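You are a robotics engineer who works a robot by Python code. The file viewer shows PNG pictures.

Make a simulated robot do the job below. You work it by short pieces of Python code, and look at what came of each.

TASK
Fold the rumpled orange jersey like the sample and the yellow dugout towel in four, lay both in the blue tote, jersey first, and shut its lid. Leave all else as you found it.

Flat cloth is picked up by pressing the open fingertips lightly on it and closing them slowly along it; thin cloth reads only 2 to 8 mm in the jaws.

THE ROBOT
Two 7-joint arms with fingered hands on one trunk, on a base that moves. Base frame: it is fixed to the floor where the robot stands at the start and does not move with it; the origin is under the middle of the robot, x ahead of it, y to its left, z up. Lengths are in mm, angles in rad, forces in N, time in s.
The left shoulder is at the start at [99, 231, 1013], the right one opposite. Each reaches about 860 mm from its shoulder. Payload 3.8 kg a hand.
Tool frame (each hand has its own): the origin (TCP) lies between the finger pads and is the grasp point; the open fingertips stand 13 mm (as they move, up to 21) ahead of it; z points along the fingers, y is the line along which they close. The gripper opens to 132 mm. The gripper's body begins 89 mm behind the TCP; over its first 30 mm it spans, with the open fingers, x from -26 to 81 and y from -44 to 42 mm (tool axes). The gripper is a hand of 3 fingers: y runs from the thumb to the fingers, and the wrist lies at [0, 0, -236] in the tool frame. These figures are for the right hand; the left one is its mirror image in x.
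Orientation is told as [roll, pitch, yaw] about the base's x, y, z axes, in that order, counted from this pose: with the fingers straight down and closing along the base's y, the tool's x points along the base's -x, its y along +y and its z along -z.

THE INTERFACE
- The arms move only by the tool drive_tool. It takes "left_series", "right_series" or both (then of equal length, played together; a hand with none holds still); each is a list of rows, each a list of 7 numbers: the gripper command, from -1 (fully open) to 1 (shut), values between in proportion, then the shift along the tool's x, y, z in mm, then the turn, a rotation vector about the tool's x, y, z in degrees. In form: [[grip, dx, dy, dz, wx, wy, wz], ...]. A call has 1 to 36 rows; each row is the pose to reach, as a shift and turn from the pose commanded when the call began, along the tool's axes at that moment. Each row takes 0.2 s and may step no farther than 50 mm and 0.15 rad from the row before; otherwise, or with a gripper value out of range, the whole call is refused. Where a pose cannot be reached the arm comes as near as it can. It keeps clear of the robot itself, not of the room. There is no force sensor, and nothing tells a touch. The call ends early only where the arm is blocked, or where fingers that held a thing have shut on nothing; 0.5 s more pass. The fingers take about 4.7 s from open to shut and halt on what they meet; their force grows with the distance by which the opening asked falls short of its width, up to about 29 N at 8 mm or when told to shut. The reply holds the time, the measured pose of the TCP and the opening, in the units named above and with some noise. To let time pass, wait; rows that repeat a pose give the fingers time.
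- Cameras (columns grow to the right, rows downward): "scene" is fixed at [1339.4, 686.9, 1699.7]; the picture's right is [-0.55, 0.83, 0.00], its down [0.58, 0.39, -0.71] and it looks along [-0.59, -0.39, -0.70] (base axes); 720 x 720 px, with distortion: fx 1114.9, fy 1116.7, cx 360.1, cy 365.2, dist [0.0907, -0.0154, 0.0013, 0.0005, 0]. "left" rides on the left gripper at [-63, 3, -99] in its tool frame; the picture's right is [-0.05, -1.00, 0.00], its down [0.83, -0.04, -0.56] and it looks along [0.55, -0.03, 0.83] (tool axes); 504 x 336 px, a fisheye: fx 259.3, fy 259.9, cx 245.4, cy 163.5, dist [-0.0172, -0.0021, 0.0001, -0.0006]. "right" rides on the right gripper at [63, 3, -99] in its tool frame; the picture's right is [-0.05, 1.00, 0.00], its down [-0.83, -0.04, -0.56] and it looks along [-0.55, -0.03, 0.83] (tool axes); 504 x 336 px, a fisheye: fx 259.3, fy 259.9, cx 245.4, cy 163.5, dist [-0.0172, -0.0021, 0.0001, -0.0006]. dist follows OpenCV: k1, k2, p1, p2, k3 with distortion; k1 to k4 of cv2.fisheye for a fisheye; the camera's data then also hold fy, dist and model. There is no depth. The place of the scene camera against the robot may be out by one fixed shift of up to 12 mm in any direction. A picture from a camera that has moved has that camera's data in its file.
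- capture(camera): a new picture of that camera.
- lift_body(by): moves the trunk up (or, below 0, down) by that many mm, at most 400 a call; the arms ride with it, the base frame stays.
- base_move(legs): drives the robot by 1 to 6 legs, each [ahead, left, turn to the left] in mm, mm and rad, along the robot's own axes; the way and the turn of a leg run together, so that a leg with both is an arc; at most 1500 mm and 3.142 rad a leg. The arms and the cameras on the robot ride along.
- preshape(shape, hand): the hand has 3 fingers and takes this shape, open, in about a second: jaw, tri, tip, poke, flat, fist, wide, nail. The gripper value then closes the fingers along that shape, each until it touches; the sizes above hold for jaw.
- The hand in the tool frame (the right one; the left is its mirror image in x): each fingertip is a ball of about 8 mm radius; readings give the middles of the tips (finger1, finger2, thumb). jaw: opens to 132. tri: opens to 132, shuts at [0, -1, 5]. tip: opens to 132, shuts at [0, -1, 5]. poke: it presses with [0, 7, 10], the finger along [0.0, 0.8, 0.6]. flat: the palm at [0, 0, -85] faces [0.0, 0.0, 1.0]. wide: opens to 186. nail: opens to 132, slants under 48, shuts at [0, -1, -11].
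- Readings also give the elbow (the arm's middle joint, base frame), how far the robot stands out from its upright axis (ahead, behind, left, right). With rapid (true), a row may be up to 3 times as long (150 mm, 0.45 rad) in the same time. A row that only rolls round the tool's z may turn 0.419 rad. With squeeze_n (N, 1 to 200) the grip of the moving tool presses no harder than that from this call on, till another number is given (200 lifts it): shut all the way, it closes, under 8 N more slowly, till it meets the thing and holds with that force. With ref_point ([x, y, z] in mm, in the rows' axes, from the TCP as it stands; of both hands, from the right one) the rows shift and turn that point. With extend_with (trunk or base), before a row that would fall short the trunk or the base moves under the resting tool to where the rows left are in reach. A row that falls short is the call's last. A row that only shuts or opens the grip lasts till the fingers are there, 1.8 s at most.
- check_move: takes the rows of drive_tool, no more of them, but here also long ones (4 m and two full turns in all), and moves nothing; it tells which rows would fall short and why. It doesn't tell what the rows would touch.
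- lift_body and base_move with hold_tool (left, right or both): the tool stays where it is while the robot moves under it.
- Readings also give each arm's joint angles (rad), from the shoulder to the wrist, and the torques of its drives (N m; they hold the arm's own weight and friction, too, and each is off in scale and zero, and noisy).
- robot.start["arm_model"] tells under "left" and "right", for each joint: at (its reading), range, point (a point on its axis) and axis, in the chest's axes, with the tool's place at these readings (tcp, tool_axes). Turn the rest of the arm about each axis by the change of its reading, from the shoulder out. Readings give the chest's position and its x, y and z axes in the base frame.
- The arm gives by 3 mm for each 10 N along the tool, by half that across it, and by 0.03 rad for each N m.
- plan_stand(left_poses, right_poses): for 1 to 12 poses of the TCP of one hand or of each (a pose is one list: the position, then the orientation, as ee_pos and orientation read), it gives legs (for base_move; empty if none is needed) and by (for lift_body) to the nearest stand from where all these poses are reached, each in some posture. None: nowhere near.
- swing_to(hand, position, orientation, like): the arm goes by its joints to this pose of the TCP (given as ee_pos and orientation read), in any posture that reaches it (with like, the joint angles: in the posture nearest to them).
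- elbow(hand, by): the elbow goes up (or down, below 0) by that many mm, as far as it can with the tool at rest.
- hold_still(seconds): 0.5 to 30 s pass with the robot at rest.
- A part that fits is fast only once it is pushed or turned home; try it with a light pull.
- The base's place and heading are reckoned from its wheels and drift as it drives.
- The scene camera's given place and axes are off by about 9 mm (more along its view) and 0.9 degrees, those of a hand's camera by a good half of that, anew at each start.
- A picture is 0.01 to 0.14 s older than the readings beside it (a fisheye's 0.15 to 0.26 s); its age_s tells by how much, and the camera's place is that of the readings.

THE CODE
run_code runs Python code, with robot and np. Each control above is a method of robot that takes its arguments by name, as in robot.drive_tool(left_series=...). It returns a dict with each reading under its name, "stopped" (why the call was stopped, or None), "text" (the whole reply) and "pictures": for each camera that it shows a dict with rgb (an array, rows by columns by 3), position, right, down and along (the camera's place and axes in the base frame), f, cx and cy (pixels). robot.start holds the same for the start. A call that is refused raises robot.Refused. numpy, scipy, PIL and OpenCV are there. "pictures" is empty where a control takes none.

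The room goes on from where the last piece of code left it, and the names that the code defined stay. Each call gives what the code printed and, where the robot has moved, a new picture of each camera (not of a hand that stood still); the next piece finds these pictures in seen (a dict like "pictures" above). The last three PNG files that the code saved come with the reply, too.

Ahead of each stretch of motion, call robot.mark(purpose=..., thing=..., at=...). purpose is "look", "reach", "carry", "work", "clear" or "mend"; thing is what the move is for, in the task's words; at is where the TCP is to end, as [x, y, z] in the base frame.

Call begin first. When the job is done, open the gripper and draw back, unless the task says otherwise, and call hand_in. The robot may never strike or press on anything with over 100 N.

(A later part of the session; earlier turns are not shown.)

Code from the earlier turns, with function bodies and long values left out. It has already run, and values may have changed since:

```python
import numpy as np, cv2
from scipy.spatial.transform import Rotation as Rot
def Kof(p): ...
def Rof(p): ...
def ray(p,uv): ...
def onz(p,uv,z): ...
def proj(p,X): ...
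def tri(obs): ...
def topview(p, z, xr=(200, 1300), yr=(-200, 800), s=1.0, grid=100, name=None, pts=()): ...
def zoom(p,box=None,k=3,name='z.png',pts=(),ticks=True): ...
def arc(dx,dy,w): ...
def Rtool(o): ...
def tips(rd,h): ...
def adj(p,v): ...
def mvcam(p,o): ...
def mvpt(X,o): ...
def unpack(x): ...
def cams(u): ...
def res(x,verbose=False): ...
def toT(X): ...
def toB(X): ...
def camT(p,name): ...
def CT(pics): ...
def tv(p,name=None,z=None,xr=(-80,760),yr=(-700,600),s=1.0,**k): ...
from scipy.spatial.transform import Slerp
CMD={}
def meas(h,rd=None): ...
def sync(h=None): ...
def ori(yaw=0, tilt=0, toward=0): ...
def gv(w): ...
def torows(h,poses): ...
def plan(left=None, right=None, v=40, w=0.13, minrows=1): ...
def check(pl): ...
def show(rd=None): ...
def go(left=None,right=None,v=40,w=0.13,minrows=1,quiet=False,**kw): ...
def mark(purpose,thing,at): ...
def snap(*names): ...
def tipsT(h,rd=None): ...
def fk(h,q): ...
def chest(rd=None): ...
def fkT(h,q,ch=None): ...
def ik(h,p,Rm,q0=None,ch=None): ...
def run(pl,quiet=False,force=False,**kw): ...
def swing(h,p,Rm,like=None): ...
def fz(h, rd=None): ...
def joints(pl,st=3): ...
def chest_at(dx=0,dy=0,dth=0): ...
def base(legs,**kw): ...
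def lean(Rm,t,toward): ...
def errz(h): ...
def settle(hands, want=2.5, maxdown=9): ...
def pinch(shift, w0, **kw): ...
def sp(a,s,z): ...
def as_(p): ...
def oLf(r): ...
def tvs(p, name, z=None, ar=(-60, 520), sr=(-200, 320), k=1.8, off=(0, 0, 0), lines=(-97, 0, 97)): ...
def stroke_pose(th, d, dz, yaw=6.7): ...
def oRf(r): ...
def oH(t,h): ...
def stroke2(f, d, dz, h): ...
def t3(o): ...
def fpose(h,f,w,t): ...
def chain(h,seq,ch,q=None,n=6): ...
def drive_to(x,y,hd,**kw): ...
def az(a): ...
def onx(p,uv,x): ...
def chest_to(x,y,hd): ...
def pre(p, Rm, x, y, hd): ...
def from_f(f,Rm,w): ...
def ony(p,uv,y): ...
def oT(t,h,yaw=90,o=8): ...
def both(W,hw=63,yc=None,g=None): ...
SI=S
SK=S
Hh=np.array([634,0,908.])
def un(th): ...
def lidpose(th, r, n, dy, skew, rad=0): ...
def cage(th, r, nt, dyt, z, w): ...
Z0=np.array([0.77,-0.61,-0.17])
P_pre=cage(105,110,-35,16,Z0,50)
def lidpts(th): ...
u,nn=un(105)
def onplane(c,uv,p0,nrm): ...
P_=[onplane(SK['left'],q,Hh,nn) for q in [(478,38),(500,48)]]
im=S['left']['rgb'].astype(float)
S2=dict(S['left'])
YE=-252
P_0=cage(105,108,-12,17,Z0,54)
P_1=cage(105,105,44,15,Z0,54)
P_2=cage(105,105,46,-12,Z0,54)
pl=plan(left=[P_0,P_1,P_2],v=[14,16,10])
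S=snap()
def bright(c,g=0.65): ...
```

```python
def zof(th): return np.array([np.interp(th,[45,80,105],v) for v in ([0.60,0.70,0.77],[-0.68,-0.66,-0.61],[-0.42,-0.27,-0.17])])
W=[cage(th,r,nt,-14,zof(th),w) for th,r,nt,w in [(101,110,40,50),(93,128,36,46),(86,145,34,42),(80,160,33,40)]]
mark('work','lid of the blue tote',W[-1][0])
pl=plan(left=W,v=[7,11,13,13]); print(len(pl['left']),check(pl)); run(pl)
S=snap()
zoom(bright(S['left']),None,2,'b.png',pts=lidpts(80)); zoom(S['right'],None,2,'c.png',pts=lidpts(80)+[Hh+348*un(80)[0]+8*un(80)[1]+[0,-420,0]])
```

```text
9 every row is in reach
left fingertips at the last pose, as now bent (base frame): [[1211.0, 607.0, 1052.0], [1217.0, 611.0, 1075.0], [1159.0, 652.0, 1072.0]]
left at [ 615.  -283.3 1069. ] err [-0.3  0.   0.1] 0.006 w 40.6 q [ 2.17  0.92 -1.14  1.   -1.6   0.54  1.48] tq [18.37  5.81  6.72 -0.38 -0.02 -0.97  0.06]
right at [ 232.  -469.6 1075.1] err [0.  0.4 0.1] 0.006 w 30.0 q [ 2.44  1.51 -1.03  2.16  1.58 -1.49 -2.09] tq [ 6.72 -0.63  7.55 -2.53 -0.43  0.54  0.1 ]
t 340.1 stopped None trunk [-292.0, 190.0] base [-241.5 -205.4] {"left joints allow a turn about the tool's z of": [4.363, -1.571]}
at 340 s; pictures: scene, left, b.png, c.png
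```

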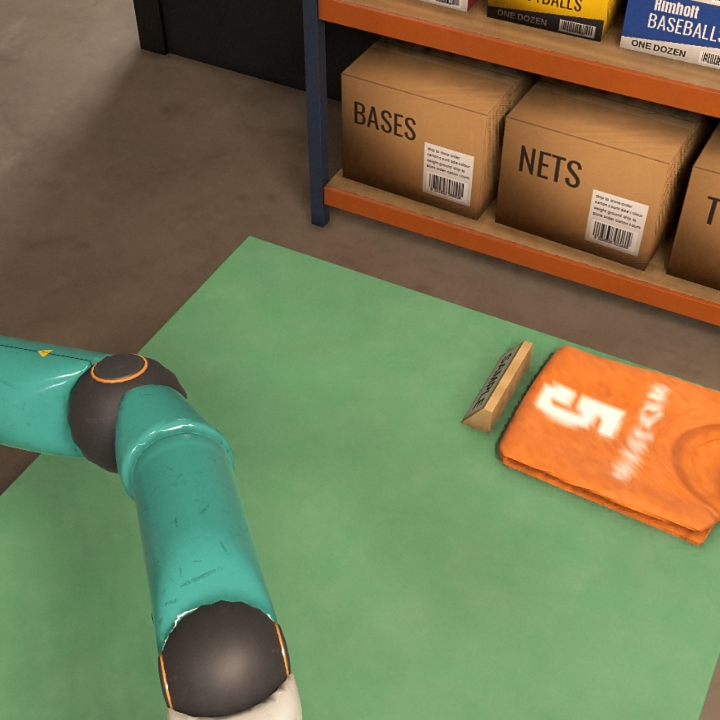

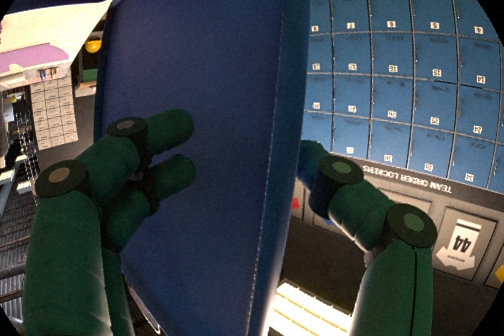

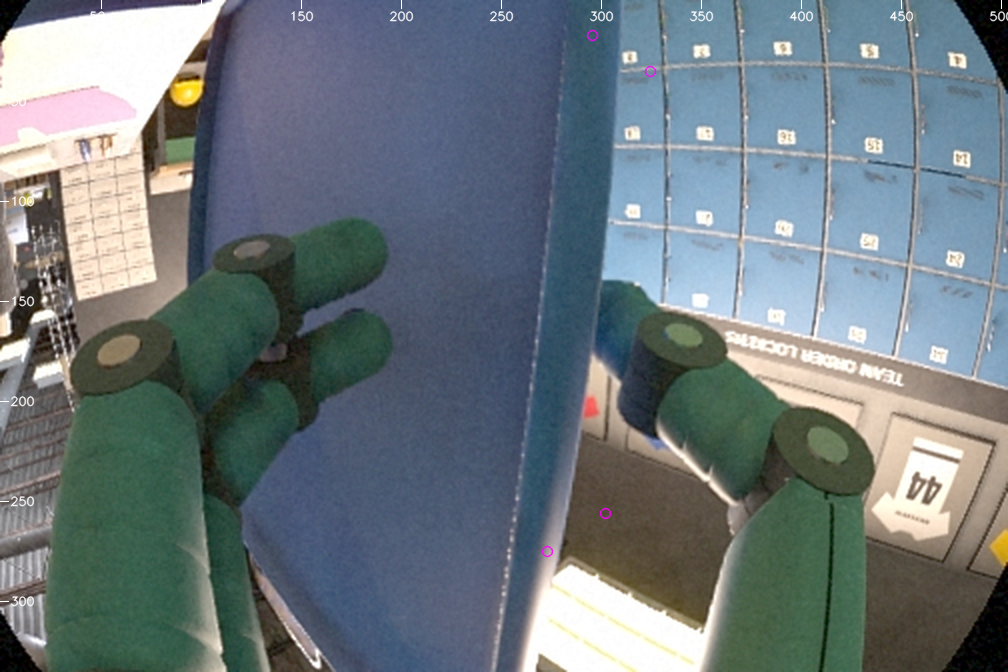

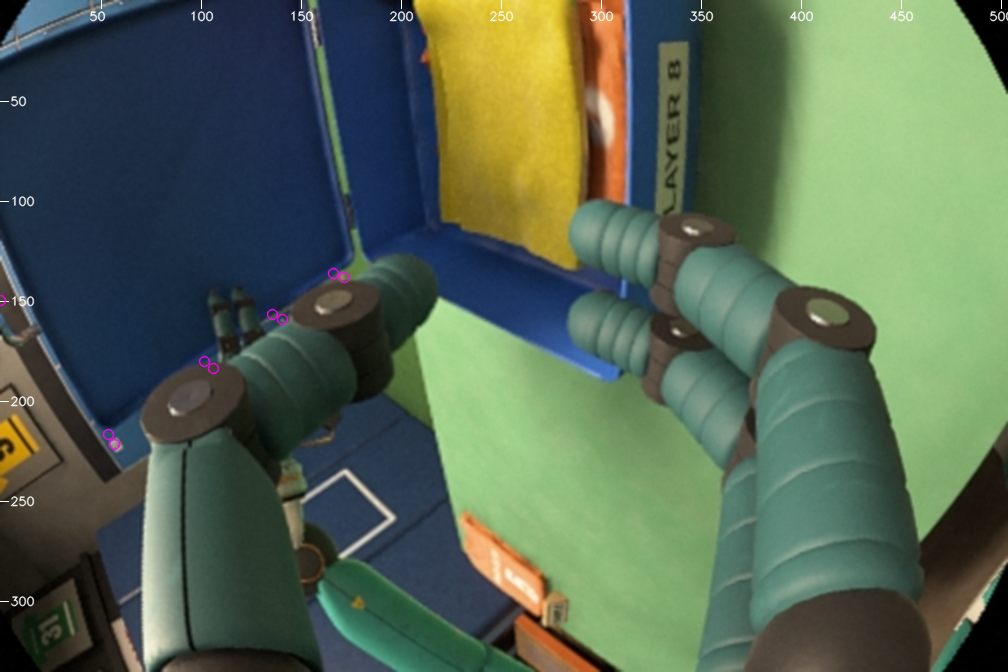

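```python
W=[cage(th,r,nt,-14-0.03*r*np.cos(np.radians(th)),zof(th),w) for th,r,nt,w in [(68,185,30,36),(56,210,28,32),(45,230,27,30)]]
mark('work','lid of the blue tote',W[-1][0])
pl=plan(left=W,v=18); print(len(pl['left']),check(pl)); run(pl)
S=snap()
zoom(bright(S['left']),None,2,'b.png',pts=lidpts(45)); zoom(S['right'],None,2,'c.png',pts=lidpts(45)+[Hh+348*un(45)[0]+8*un(45)[1]+[0,-425,0]])
```

```text
9 every row is in reach
left fingertips at the last pose, as now bent (base frame): [[1191.0, 471.0, 1046.0], [1209.0, 463.0, 1060.0], [1185.0, 505.0, 1093.0]]
left at [ 470.5 -273.8 1073.3] err [-0.7 -1.4 -1.6] 0.001 w 30.4 q [ 2.25  1.23 -1.2   1.63 -1.72  0.75  1.15] tq [16.2   5.83  8.71 -2.77 -0.33 -0.69 -0.02]
right at [ 232.2 -470.4 1074.4] err [ 0.2 -0.4 -0.6] 0.005 w 30.0 q [ 2.43  1.51 -1.04  2.16  1.58 -1.49 -2.08] tq [ 7.46 -0.98  7.7  -3.21 -0.35  0.39  0.04]
t 342.4 stopped None trunk [-292.0, 190.0] base [-241.5 -205.4] {"left joints allow a turn about the tool's z of": [4.189, -1.92]}
at 342 s; pictures: scene, left, b.png, c.png
```

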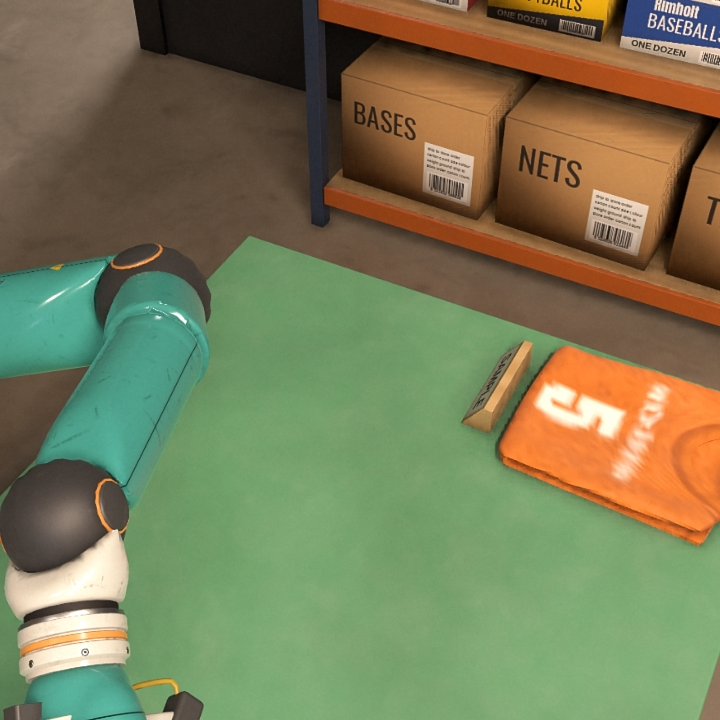

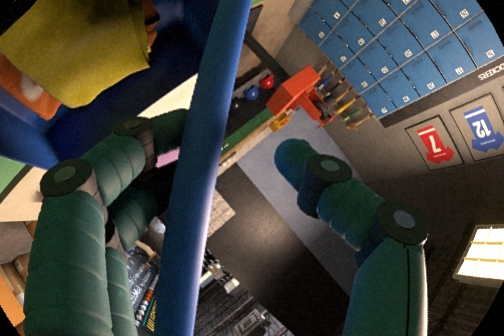

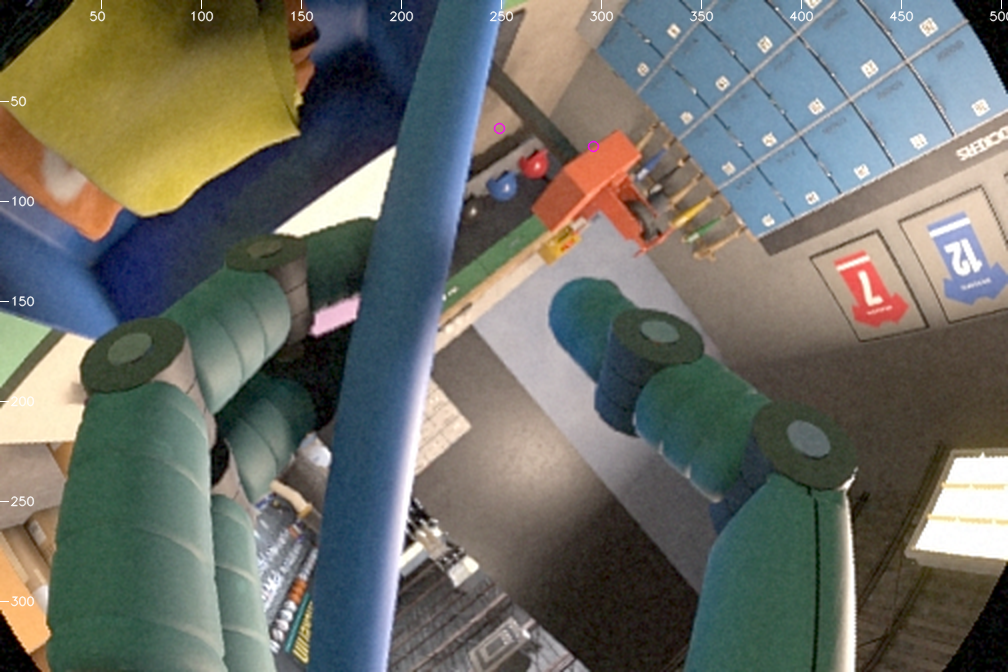

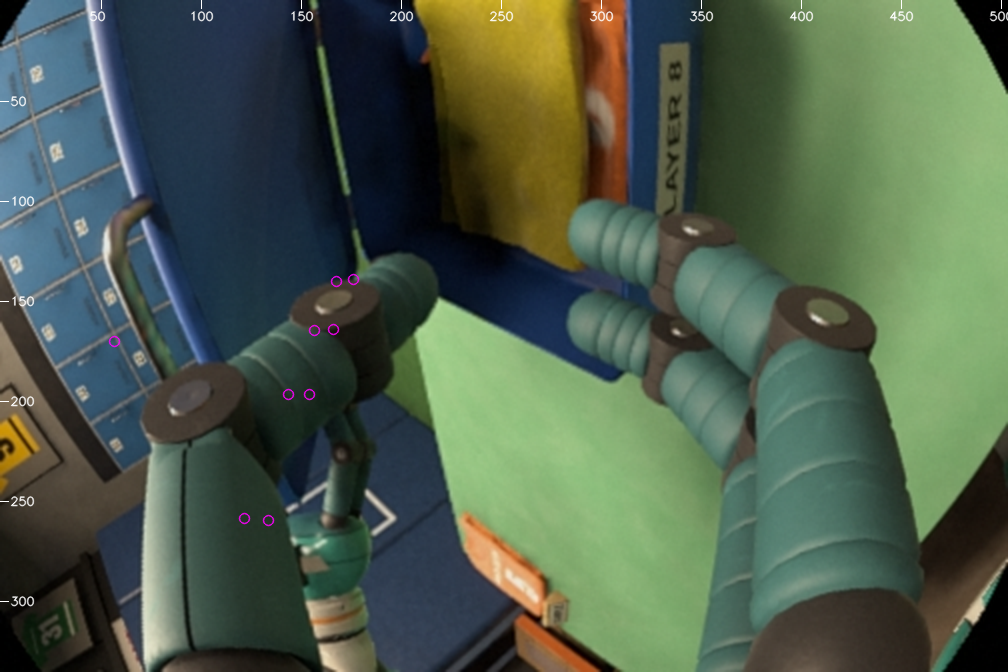

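```python
import inspect
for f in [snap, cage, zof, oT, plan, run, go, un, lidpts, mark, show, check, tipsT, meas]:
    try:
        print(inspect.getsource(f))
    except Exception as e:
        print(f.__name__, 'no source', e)
snap('left','right')
print(CMD)
```

```text
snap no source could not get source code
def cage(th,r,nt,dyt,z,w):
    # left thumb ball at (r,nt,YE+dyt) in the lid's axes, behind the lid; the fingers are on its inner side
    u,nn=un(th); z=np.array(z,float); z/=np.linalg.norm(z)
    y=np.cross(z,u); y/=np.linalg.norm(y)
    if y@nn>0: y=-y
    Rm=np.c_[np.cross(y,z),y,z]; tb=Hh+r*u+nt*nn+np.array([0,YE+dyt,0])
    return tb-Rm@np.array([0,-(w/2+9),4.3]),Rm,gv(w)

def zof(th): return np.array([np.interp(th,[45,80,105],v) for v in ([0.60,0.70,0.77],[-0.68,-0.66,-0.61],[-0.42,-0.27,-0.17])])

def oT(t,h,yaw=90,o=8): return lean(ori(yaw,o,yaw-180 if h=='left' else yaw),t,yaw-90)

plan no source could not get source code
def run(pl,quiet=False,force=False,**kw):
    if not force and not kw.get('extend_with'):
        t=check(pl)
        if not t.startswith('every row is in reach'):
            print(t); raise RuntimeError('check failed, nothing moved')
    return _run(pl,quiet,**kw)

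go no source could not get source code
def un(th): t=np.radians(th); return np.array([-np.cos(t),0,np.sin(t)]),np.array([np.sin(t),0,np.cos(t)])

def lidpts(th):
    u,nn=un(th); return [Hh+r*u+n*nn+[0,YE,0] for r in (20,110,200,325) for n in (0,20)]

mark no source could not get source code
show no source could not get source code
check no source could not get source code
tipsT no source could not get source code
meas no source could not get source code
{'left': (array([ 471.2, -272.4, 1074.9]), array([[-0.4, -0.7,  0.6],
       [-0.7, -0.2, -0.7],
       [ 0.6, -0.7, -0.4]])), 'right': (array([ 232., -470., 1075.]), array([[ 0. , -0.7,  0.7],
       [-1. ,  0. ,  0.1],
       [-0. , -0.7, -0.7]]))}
at 342 s; pictures: none, as the robot has not moved
```

```python
from PIL import Image
for c in ['left','right']:
    p=robot.capture(camera=c)
    pic=p['pictures'][c]
    im=Image.fromarray(pic['rgb']).resize((1008,672),Image.LANCZOS); im.save(f'/tmp/now_{c}.png')
    print(c,{k:(np.round(v,3) if k!='rgb' and not isinstance(v,str) else None) for k,v in pic.items() if k!='rgb'})
print(p['text'])
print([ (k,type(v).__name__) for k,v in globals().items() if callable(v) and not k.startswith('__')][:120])
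```

```text
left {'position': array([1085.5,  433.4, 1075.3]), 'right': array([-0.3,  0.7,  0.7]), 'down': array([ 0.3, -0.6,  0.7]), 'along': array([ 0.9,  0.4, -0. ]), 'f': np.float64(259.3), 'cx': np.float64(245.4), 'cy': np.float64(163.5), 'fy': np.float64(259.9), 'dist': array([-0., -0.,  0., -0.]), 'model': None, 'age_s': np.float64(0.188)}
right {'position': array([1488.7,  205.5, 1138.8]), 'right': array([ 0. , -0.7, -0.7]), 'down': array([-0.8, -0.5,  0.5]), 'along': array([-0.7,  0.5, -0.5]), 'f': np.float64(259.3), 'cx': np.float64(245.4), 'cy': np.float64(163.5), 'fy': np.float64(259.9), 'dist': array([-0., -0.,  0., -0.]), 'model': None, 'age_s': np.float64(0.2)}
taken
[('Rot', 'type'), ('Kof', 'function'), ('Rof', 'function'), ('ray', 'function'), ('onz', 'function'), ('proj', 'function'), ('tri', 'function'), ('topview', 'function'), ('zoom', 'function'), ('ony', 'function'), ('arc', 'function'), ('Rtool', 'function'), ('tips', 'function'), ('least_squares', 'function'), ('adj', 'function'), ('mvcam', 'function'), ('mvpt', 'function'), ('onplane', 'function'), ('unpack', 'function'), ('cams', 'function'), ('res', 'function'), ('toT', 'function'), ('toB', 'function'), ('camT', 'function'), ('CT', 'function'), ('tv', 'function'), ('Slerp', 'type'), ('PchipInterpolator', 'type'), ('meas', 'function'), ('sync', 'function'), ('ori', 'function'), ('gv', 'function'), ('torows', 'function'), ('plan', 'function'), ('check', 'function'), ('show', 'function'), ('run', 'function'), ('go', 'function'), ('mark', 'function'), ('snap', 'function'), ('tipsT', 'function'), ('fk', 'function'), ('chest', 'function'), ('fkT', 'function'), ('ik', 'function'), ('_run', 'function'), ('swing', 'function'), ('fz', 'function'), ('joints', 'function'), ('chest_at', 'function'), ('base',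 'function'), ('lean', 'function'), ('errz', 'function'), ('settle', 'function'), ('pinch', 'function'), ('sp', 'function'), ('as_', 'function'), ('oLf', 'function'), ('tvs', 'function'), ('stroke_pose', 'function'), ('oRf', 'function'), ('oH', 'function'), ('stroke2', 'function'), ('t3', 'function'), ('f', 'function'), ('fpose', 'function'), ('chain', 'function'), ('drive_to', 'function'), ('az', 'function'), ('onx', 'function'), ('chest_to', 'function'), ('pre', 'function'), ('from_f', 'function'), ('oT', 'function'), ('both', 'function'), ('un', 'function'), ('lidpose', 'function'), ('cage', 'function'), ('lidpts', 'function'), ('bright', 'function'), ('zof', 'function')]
at 342 s; pictures: now_left.png, now_right.png
```

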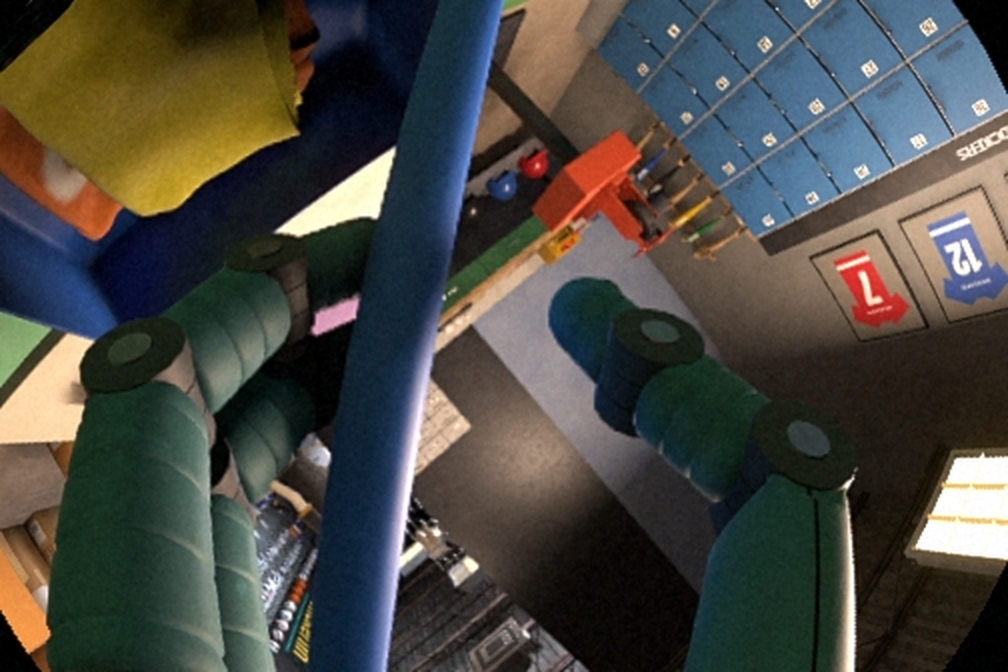

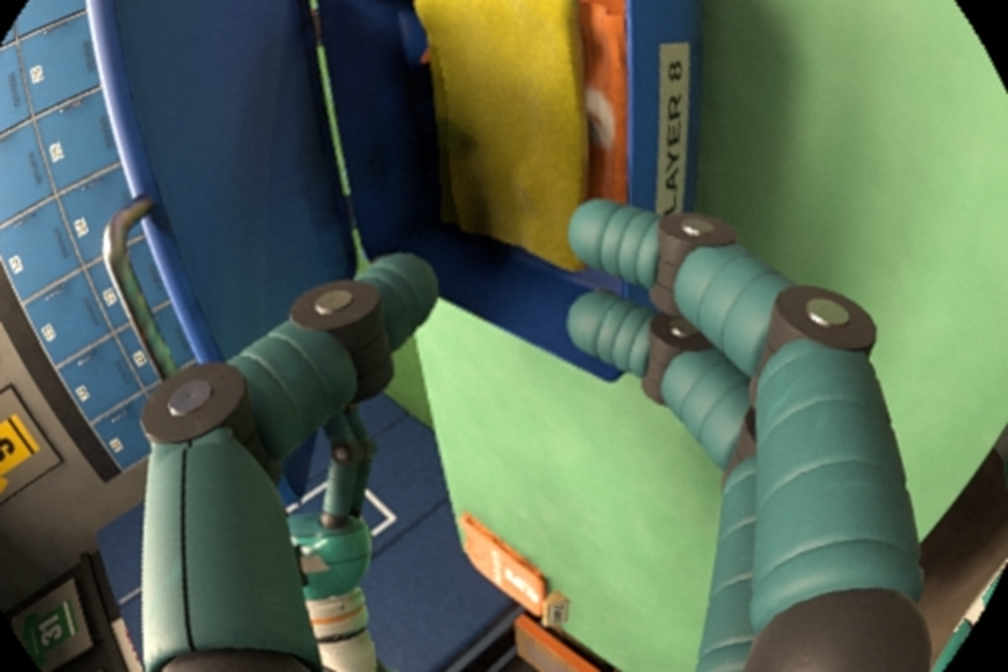

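```python
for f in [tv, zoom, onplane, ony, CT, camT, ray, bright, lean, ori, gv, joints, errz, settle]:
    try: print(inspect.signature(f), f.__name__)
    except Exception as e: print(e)
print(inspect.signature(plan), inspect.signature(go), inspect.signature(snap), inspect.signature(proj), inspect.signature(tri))
r=snap('left','right'); print(type(r))
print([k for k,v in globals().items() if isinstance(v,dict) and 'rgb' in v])
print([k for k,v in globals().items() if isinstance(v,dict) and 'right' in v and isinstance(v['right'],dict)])
```

```text
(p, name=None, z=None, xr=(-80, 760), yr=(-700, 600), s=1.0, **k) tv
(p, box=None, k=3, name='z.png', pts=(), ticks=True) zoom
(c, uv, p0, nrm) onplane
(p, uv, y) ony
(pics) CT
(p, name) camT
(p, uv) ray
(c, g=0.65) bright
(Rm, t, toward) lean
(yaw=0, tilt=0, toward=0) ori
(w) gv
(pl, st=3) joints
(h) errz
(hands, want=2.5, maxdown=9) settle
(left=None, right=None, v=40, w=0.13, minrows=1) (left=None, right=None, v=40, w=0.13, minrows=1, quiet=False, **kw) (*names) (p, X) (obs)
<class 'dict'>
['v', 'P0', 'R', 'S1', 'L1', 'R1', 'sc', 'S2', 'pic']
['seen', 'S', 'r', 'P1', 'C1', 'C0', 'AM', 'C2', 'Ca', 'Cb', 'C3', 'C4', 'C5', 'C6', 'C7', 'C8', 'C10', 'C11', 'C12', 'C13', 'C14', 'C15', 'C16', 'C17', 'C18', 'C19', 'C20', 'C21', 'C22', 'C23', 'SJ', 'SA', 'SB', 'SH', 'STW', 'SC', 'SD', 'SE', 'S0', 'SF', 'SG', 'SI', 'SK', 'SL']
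at 342 s; pictures: none, as the robot has not moved
```

```python
S=snap('left','right')
pr=S['right']; print(np.round(pr['position']),np.round(pr['along'],2))
def onrad(p,uv,rad):
    a=ony(p,uv,p['position'][1]+1.0); o=np.array(p['position'],float); d=a-o; d/=np.linalg.norm(d)
    out=[]
    for s in np.arange(20,600,0.5):
        X=o+s*d; out.append((abs(np.hypot(X[0]-Hh[0],X[2]-Hh[2])-rad),s))
    o2=[]
    vals=np.array([v for v,s in out]); ss=np.array([s for v,s in out])
    for i in range(1,len(vals)-1):
        if vals[i]<vals[i-1] and vals[i]<=vals[i+1] and vals[i]<3:
            X=o+ss[i]*d; o2.append((np.round(X,1),round(float(np.degrees(np.arctan2(X[2]-Hh[2],Hh[0]-X[0]))),1)))
    return o2
zoom(pr,(20,60,150,240),6,'/tmp/z1.png')
for nm,uv,rad in [('leg foot',(75,103),328),('corner',(56,122),347),('bar',(84,184),347),('edge top',(47,5),328),('edge mid',(100,180),328)]:
    print(nm,onrad(pr,uv,rad))
```

```text
[ 164. -532. 1139.] [ 0.6  0.6 -0.5]
leg foot [(array([ 384. , -476.1, 1120.3]), 40.3)]
corner [(array([ 377.1, -470.7, 1141.4]), 42.3)]
bar [(array([ 377.5, -407.2, 1141.7]), 42.3)]
edge top []
edge mid [(array([ 388.6, -395.4, 1125.4]), 41.5)]
at 342 s; pictures: z1.png
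```

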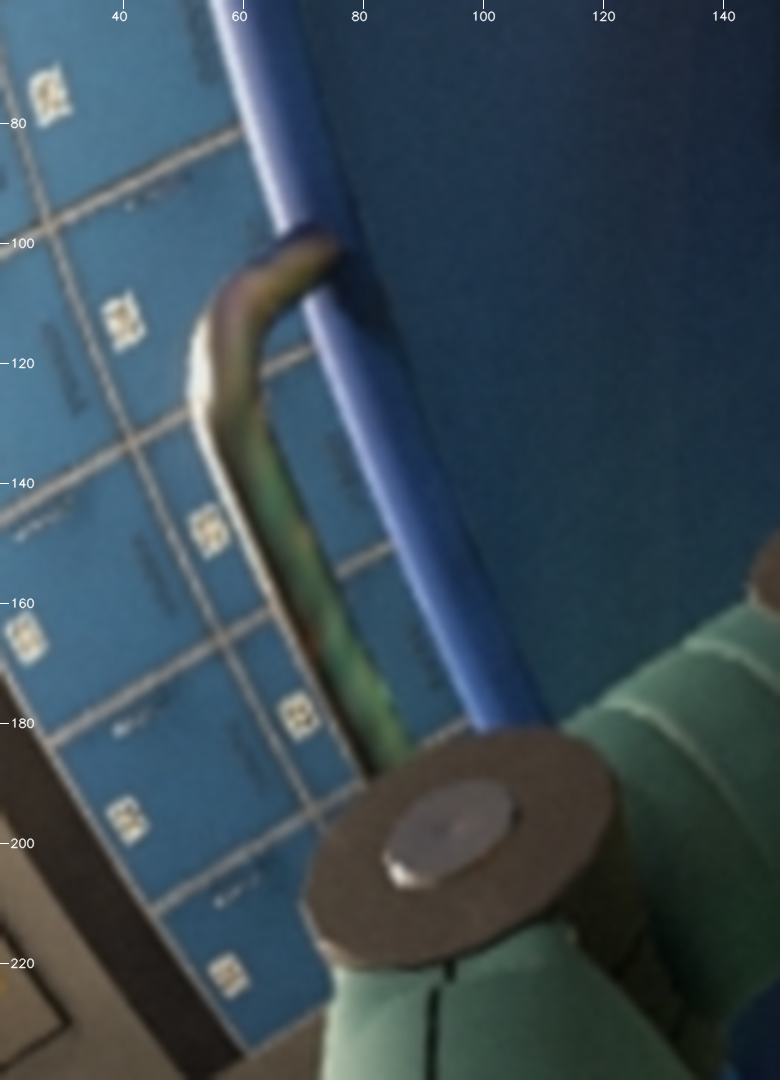

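```python
def hp(th,r=347,Y=-428,t=None):
    u,nn=un(th); 
    if t is None: t=np.interp(th,[0,42],[70,50])
    return Hh+r*u+np.array([0,Y,0]), oT(t,'right',90,0)
SR0=S['right']
p,Rm=hp(42.3,402)
print(p,np.round(Rm,2))
# check whole way
full=[(p,Rm,gv(44)),(*hp(42.3),gv(44))]+[(*hp(t),gv(10)) for t in (35,28,21,14,7,1)]+[(*hp(1,400),gv(44))]
pl=plan(right=full); print(check(pl)); joints(pl)
```

```text
[ 336.7 -428.  1178.6] [[-0.  -0.6  0.8]
 [-1.   0.   0. ]
 [-0.  -0.8 -0.6]]
right hand would fall short: row 17 (row 17: joint 4, 7 at its end (1 is at the shoulder); short by 40.0 mm and 0.0 rad; the last pose is in reach with the trunk moved by 50.0 mm; with extend_with the robot looks for a place from which the rows are in reach)
right fingertips at the last pose, as now bent (base frame): [[1383.0, 262.0, 892.0], [1359.0, 259.0, 892.0], [1369.0, 276.0, 936.0]]
right [ 292.3 -436.2 1165.9] [2.6, 1.22, -1.08, 1.78, 1.5, -1.61, -2.18] 0.0
right [ 361.7 -428.  1165.2] [2.58, 1.09, -1.14, 1.57, 1.38, -1.52, -2.27] 0.0
right [ 339.7 -428.  1091.8] [2.44, 1.23, -1.16, 1.94, 1.24, -1.42, -2.03] 0.0
right [ 302.3 -428.  1009.9] [2.26, 1.34, -1.2, 2.32, 0.93, -1.37, -1.73] 0.0
right [ 287.8 -428.   916.6] [2.0, 1.31, -1.33, 2.5, 0.4, -1.42, -1.5] 0.0
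right [ 234.1 -428.   915. ] [1.13, 0.1, -0.09, 2.51, -0.11, -1.86, -3.0] 37.1
at 342 s; pictures: scene
```

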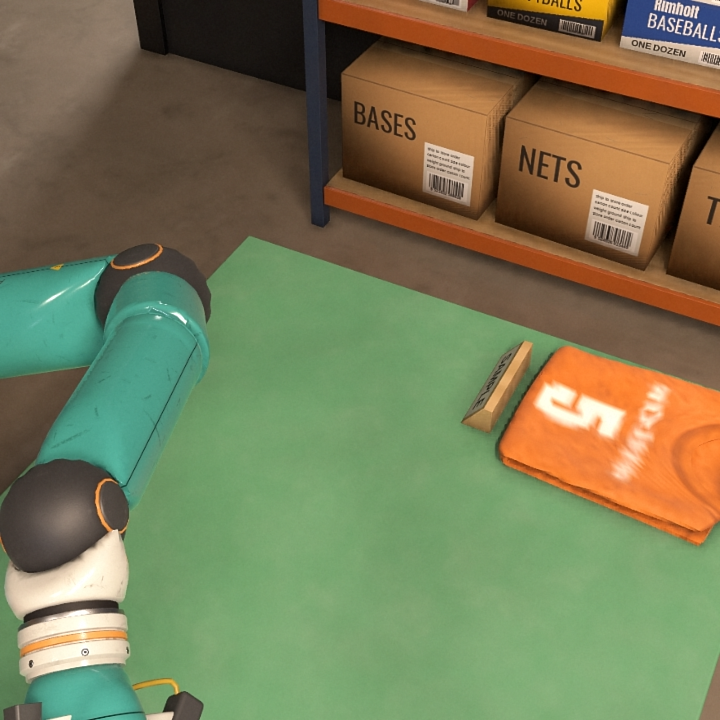

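```python
def hp(th,r=347,Y=-428,t=None,yw=12):
    u,nn=un(th); 
    if t is None: t=np.interp(th,[0,42],[60,50])
    R0=oT(t,'right',90,0)
    R1=R0@Rot.from_rotvec([0,np.radians(yw),0]).as_matrix()
    if R1[1,2]<0: R1=R0@Rot.from_rotvec([0,-np.radians(yw),0]).as_matrix()
    return Hh+r*u+np.array([0,Y,0]), R1
p,Rm=hp(42.3); pre_p=p-55*Rm[:,2]
print(pre_p,np.round(Rm,2))
pe,Re=hp(1)
full=[(pre_p,Rm,gv(44)),(*hp(42.3),gv(44))]+[(*hp(t),gv(10)) for t in (35,28,21,14,7,1)]+[(pe-35*Re[:,2],hp(1,t=54)[1],gv(44)),(np.array([235,-470,1060.]),oT(40,'right',90,5),-1)]
pl=plan(right=full); print(check(pl)); joints(pl,2)
```

```text
[ 336.1 -439.4 1176.1] [[ 0.2 -0.6  0.8]
 [-1.   0.   0.2]
 [-0.1 -0.8 -0.6]]
every row is in reach
right fingertips at the last pose, as now bent (base frame): [[1425.0, 257.0, 1041.0], [1402.0, 253.0, 1042.0], [1410.0, 291.0, 1072.0]]
right [ 274.6 -457.2 1147.9] [2.52, 1.36, -1.02, 1.86, 1.6, -1.52, -2.24] 0.0
right [ 319.  -444.3 1174.4] [2.52, 1.26, -1.03, 1.68, 1.57, -1.46, -2.35] 0.0
right [ 371.1 -429.7 1154.5] [2.47, 1.17, -1.06, 1.56, 1.51, -1.36, -2.4] 0.0
right [ 348.7 -428.  1105.5] [2.37, 1.28, -1.06, 1.82, 1.44, -1.27, -2.26] 0.0
right [ 317.9 -428.  1051.3] [2.26, 1.39, -1.07, 2.08, 1.32, -1.17, -2.09] 0.0
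right [ 297.4 -428.   992.5] [2.13, 1.47, -1.1, 2.28, 1.11, -1.09, -1.93] 0.0
right [ 288.4 -428.   926.1] [1.95, 1.48, -1.15, 2.4, 0.8, -1.03, -1.76] 0.0
right [ 254.2 -437.7  938. ] [2.03, 1.56, -1.11, 2.45, 1.05, -1.08, -1.84] 0.0
right [ 240.  -452.8  988.8] [2.19, 1.56, -1.05, 2.34, 1.4, -1.25, -1.98] 0.0
right [ 235. -470. 1060.] [2.37, 1.48, -1.0, 2.11, 1.64, -1.51, -2.13] 0.0
at 342 s; pictures: scene
```

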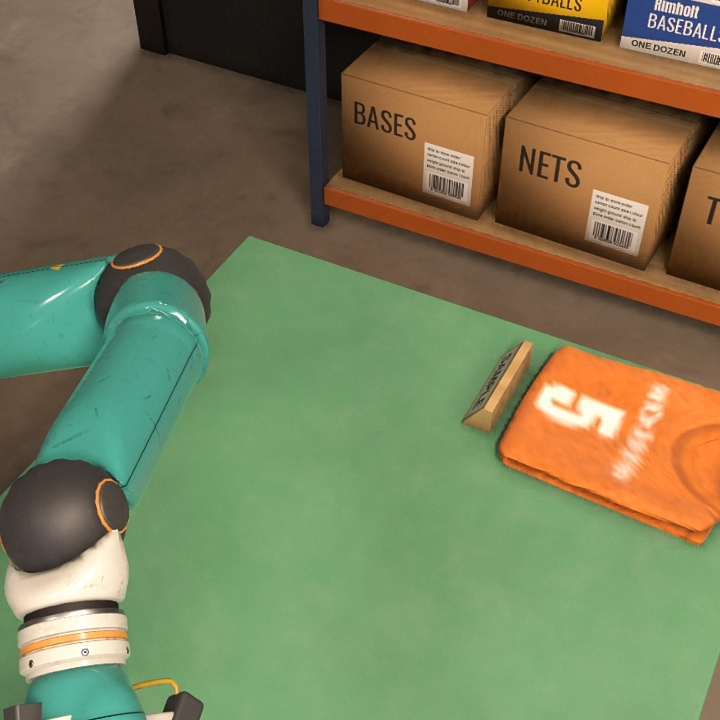

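```python
mark('reach','handle of the blue tote\'s lid',hp(42.3)[0])
run(plan(right=[(pre_p,Rm,gv(40))],v=32),squeeze_n=200)
S=snap('left','right'); SR1=S['right']
zoom(SR1,None,2,'/tmp/z1.png',pts=[hp(42.3,Y=y)[0] for y in (-470,-428,-385)])
```

```text
left at [ 470.5 -274.4 1073.4] err [-0.7 -2.1 -1.5] 0.003 w 29.0 q [ 2.25  1.23 -1.2   1.63 -1.71  0.75  1.15] tq [15.06  5.85  8.52 -3.05 -0.5  -0.61 -0.08]
right at [ 337.  -439.8 1176.1] err [ 0.8 -0.4 -0. ] 0.008 w 40.3 q [ 2.51  1.23 -1.03  1.61  1.57 -1.42 -2.39] tq [ 9.28  0.51  8.17 -1.58 -0.32  0.94  0.07]
t 343.9 stopped None trunk [-292.0, 190.0] base [-241.5 -205.4] {"right joints allow a turn about the tool's z of": [5.411, -0.524]}
at 344 s; pictures: scene, right, z1.png
```

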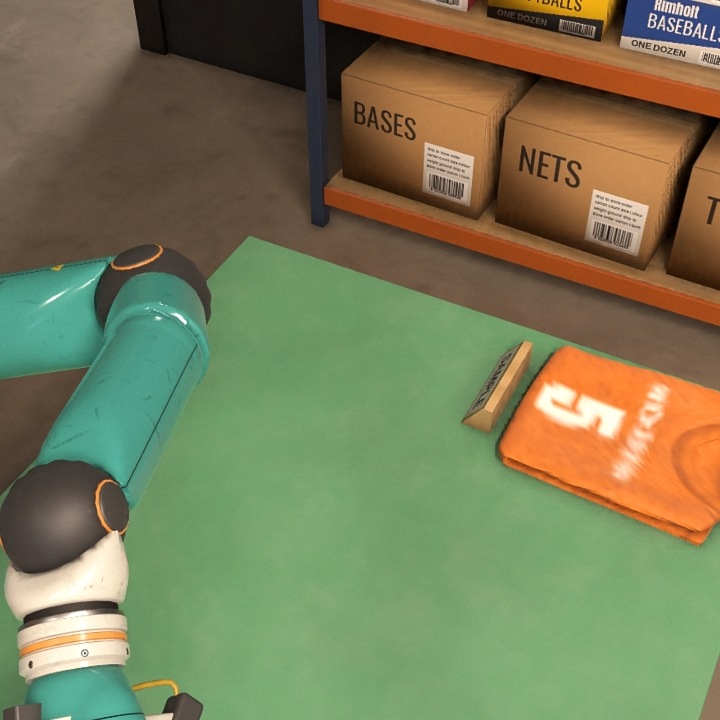

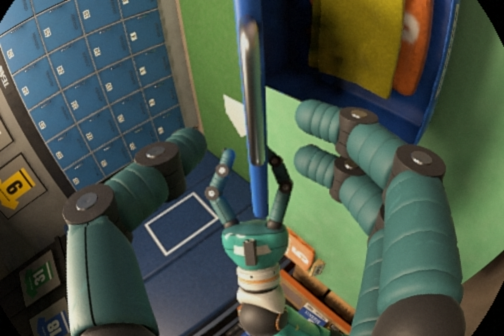

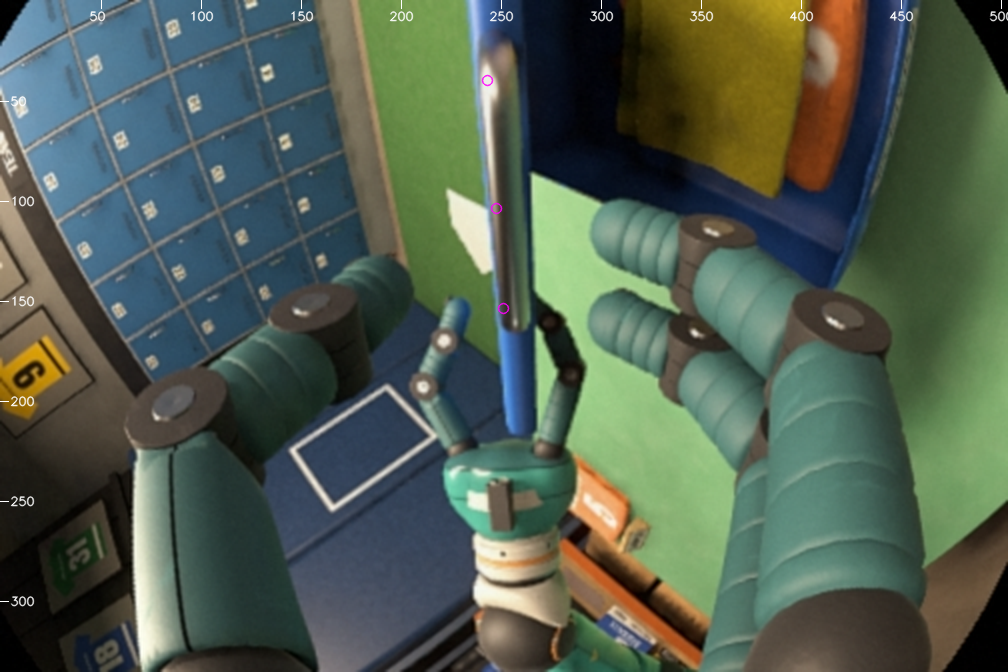

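```python
zoom(SR1,(215,0,295,180),5,'/tmp/z1.png')
def planeof(p,uvs):
    o=np.array(p['position'],float); ds=[]
    for uv in uvs:
        d=onplane(p,uv,o+100*np.array(p['along']),np.array(p['along']))-o; ds.append(d/np.linalg.norm(d))
    n=np.linalg.svd(np.array(ds))[2][-1]; return o,n
o0,n0=planeof(SR0,[(57.5,126),(66,150),(75,170),(83,184)])
o1,n1=planeof(SR1,[(250,45),(253.5,100),(257,150)])
for Y in (-470,-450,-428,-400,-385):
    A=np.array([[n0[0],n0[2]],[n1[0],n1[2]]]); b=np.array([n0@o0-n0[1]*Y,n1@o1-n1[1]*Y]); x,z=np.linalg.solve(A,b)
    print(Y,round(x,1),round(z,1),'r',round(np.hypot(x-Hh[0],z-Hh[2]),1),'th',round(np.degrees(np.arctan2(z-Hh[2],Hh[0]-x)),1))
print('foot',tri([(SR0,(76,102)),(SR1,(249,22))]))
print('ends',onrad(SR1,(250,30),347),onrad(SR1,(257,163),347))
```

```text
-470 372.1 1141.8 r 351.1 th 41.8
-450 371.2 1142.2 r 352.0 th 41.7
-428 370.2 1142.7 r 353.1 th 41.7
-400 369.0 1143.3 r 354.4 th 41.6
-385 368.4 1143.6 r 355.1 th 41.6
foot (array([ 399.2, -472.3, 1117.8]), [0.3, 0.3])
ends [(array([ 374.7, -475.6, 1138.8]), 41.7)] [(array([ 374.8, -375.1, 1138.5]), 41.6)]
at 344 s; pictures: z1.png
```

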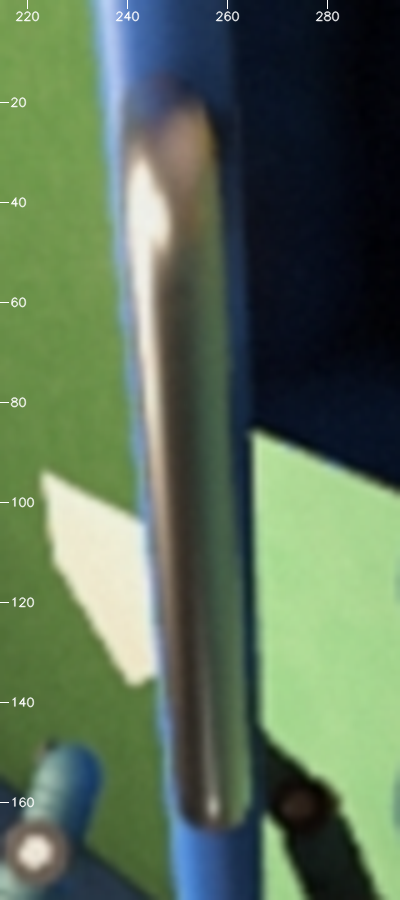

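```python
import copy
def br(p,g=0.6):
    q=dict(p); q['rgb']=(255*(p['rgb']/255.)**g).astype(np.uint8); return q
zoom(br(SR0),(140,0,380,200),4,'/tmp/z1.png')
zoom(br(SR1),(260,0,500,200),4,'/tmp/z2.png')
```

```text
at 344 s; pictures: z1.png, z2.png
```

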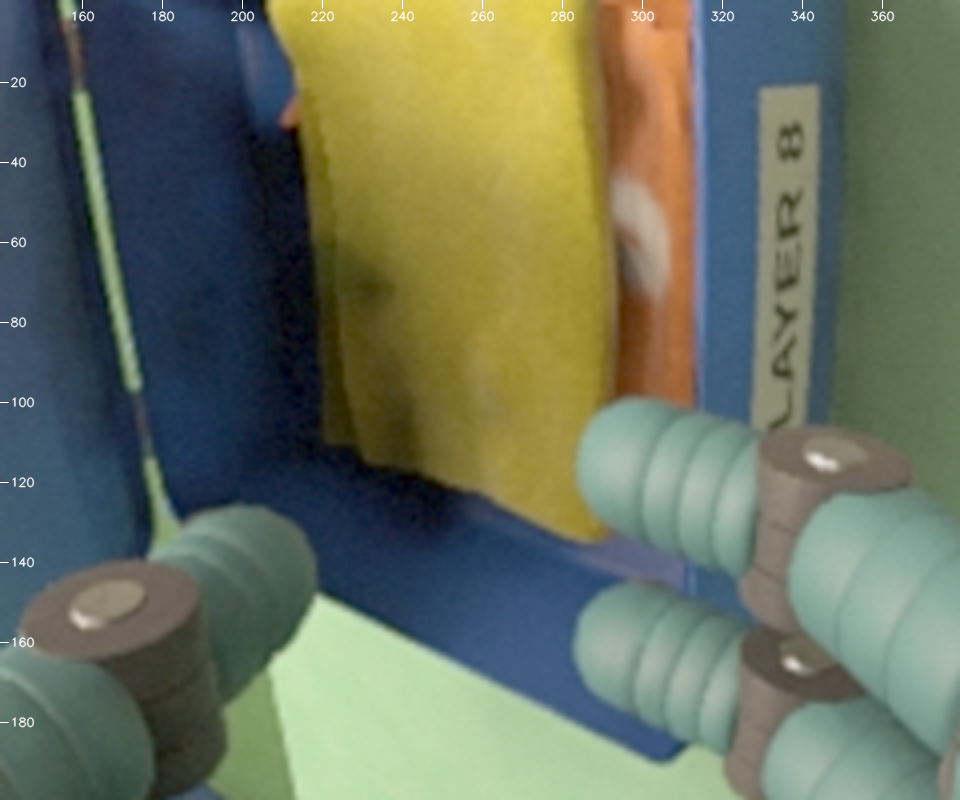

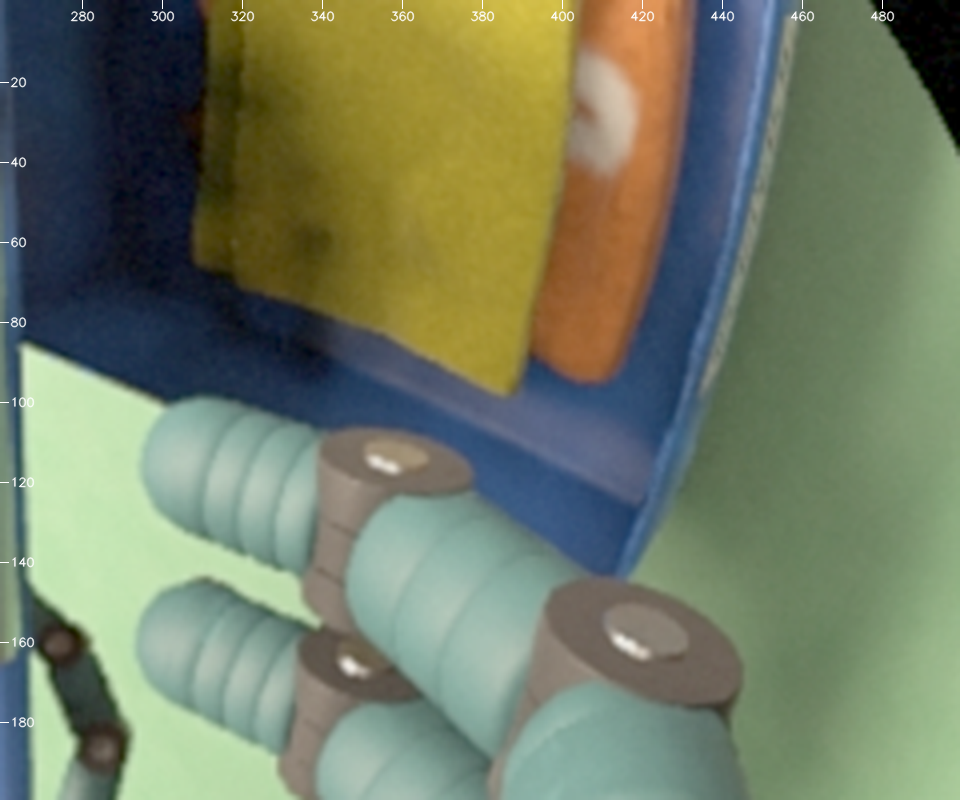

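```python
oa,na=planeof(SR0,[(313.5,5),(314,50),(314,95),(312,140)])
ob,nb=planeof(SR1,[(452,5),(446.5,40),(437,80),(423,120)])
for Y in (-470,-400,-330):
    A=np.array([[na[0],na[2]],[nb[0],nb[2]]]); b=np.array([na@oa-na[1]*Y,nb@ob-nb[1]*Y]); x,z=np.linalg.solve(A,b); print('rim',Y,round(x,1),round(z,1))
for uv in [(157.5,10),(166,60),(175,105)]:
    print('hinge',np.round(onz(SR0,uv,904)),np.round(onz(SR0,uv,895)))
print(np.round(onz(SR0,(306,190),902)), np.round(onz(SR0,(218,148),902)), np.round(onz(SR1,(266,86),902)))
```

```text
rim -470 305.8 897.6
rim -400 303.8 897.2
rim -330 301.8 896.8
hinge [ 630. -530.  904.] [ 648. -530.  895.]
hinge [ 627. -426.  904.] [ 645. -422.  895.]
hinge [ 625. -327.  904.] [ 643. -319.  895.]
[ 301. -281.  902.] [ 495. -271.  902.] [ 605. -260.  902.]
at 344 s; pictures: none, as the robot has not moved
```

```python
H2=np.array([633.,0,902.]); bar0=np.array([370.5,-428,1142.5])
r2=np.hypot(*(bar0-H2)[[0,2]]); th2=np.degrees(np.arctan2(bar0[2]-H2[2],H2[0]-bar0[0])); print(r2,th2)
def hp2(th,dr=0):
    return H2+(r2+dr)*un(th)[0]+np.array([0,-428,0]), hp(th)[1]
mark('reach','handle of the blue tote\'s lid',bar0)
pl=plan(right=[(bar0-20*Rm[:,2],Rm,gv(32)),(bar0,Rm,gv(26))],v=18)
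run(pl,quiet=True,squeeze_n=9)
run(plan(right=[(bar0,Rm,1.0)],minrows=2),squeeze_n=9)
S=snap('left','right')
```

```text
356.01474688557494 42.495617698766864
left at [ 470.7 -274.5 1072.9] err [-0.5 -2.1 -2. ] 0.003 w 29.7 q [ 2.25  1.23 -1.2   1.63 -1.71  0.75  1.15] tq [15.74  6.01  8.55 -2.98 -0.63 -0.6   0.01]
right at [ 371.3 -427.5 1142.4] err [ 0.8  0.5 -0.1] 0.006 w 0.0 q [ 2.47  1.18 -1.09  1.59  1.51 -1.33 -2.38] tq [10.47  0.59  9.3  -1.83 -0.19  0.8   0.01]
t 347.2 stopped None trunk [-292.0, 190.0] base [-241.5 -205.4] {"right joints allow a turn about the tool's z of": [5.411, -0.524]}
at 347 s; pictures: scene, right
```

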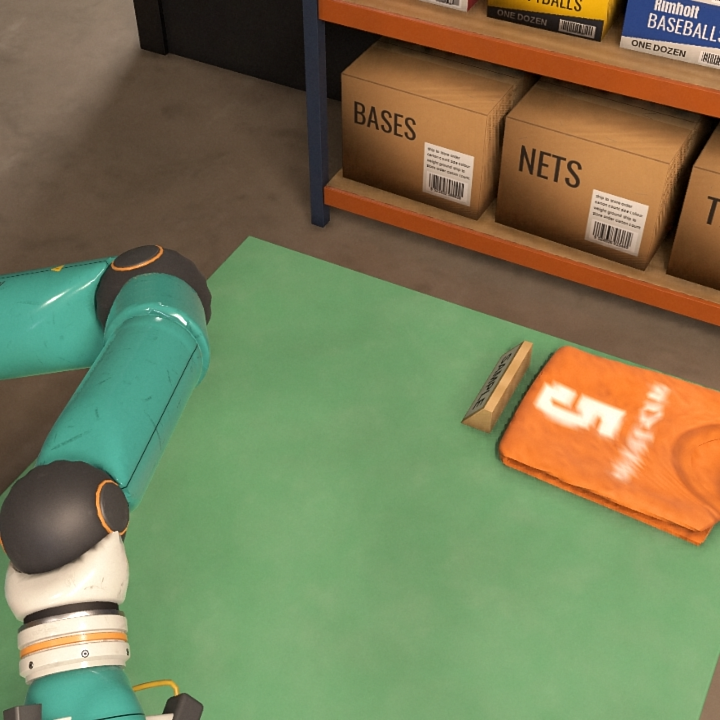

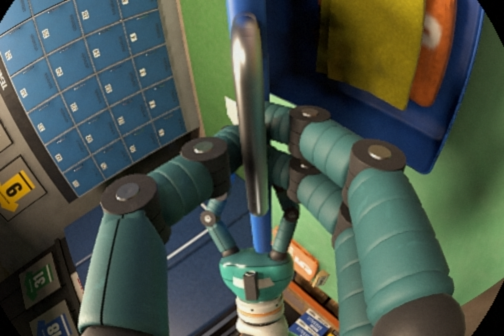

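```python
SR2=S['right']
zoom(br(SR2,0.8),(170,0,340,260),4,'/tmp/z1.png',pts=[bar0+[0,dy,0] for dy in (-48,0,48)])
pR,RR=CMD['right']
for a,b in [((250,22),(246,18)),((257,164),(258.5,213))]:
    X,e=tri([(SR1,a),(SR2,b)]); print(np.round(X,1),e,'tool',np.round(RR.T@(X-pR),1))
o2,n2=planeof(SR2,[(247,50),(252,120),(257,195)])
for Y in (-470,-428,-385):
    A=np.array([[n0[0],n0[2]],[n2[0],n2[2]]]); b=np.array([n0@o0-n0[1]*Y,n2@o2-n2[1]*Y]); x,z=np.linalg.solve(A,b); print(Y,x,z)
```

```text
[ 375.4 -480.4 1136.8] [1.0, 1.0] tool [52.8  1.2 -3.6]
[ 364.3 -387.2 1146.1] [1.2, 1.2] tool [-41.4   1.2   1.6]
-470 369.0152363598921 1141.794385602838
-428 367.3964096681102 1142.680592358
-385 365.73903948366694 1143.5878992739995
at 347 s; pictures: z1.png
```

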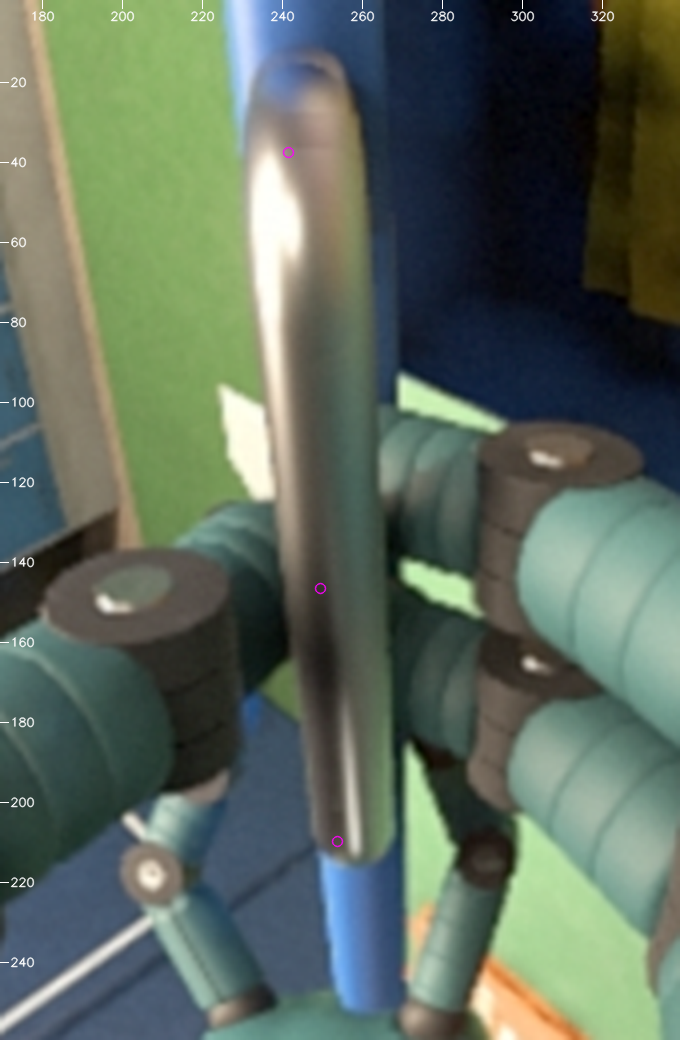

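```python
pL,RL=CMD['left']
rest=np.array([330,-110,1050.]); Rrest=oT(42,'left',90,8)
mid=pL+np.array([-42,85,22.])
Rmid=Slerp([0,1],Rot.from_matrix([RL,Rrest]))(0.25).as_matrix()
pl=plan(left=[(pL+[-3,5,0],RL,gv(42)),(pL+[-12,22,5],RL,gv(50)),(mid,Rmid,gv(64))],v=22)
pl2=plan(left=[(pL+[-12,22,5],RL,gv(50)),(mid,Rmid,gv(64)),(rest,Rrest,-1)]); print(check(pl2)); joints(pl2,2)
mark('clear','lid of the blue tote',mid)
run(pl)
S=snap('left','right')
```

```text
every row is in reach
left fingertips at the last pose, as now bent (base frame): [[1035.0, 310.0, 1029.0], [1058.0, 310.0, 1031.0], [1042.0, 344.0, 1063.0]]
left [ 440.8 -208.2 1093. ] [2.31, 1.39, -1.18, 1.75, -1.63, 0.91, 1.11] 0.0
left [ 404.8 -158.6 1093.3] [2.41, 1.47, -1.19, 1.86, -1.62, 1.17, 1.15] 0.0
left [ 357.6 -121.9 1070.7] [2.49, 1.5, -1.22, 2.02, -1.64, 1.43, 1.25] 0.0
left [ 330. -110. 1050.] [2.52, 1.5, -1.24, 2.13, -1.65, 1.56, 1.34] 0.0
left at [ 429.2 -186.7 1096.2] err [ 0.1  0.6 -0.7] 0.002 w 63.7 q [ 2.35  1.44 -1.19  1.79 -1.61  0.99  1.11] tq [13.06  1.69  7.75 -2.43 -0.18 -0.73 -0.02]
right at [ 371.6 -427.2 1141.7] err [ 1.1  0.8 -0.8] 0.006 w 0.0 q [ 2.46  1.18 -1.09  1.6   1.51 -1.33 -2.38] tq [11.93  1.41 10.96 -1.41 -0.21  1.11  0.11]
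t 348.7 stopped None trunk [-292.0, 190.0] base [-241.5 -205.4] {"left joints allow a turn about the tool's z of": [4.014, -1.745]}
at 349 s; pictures: scene, left
```

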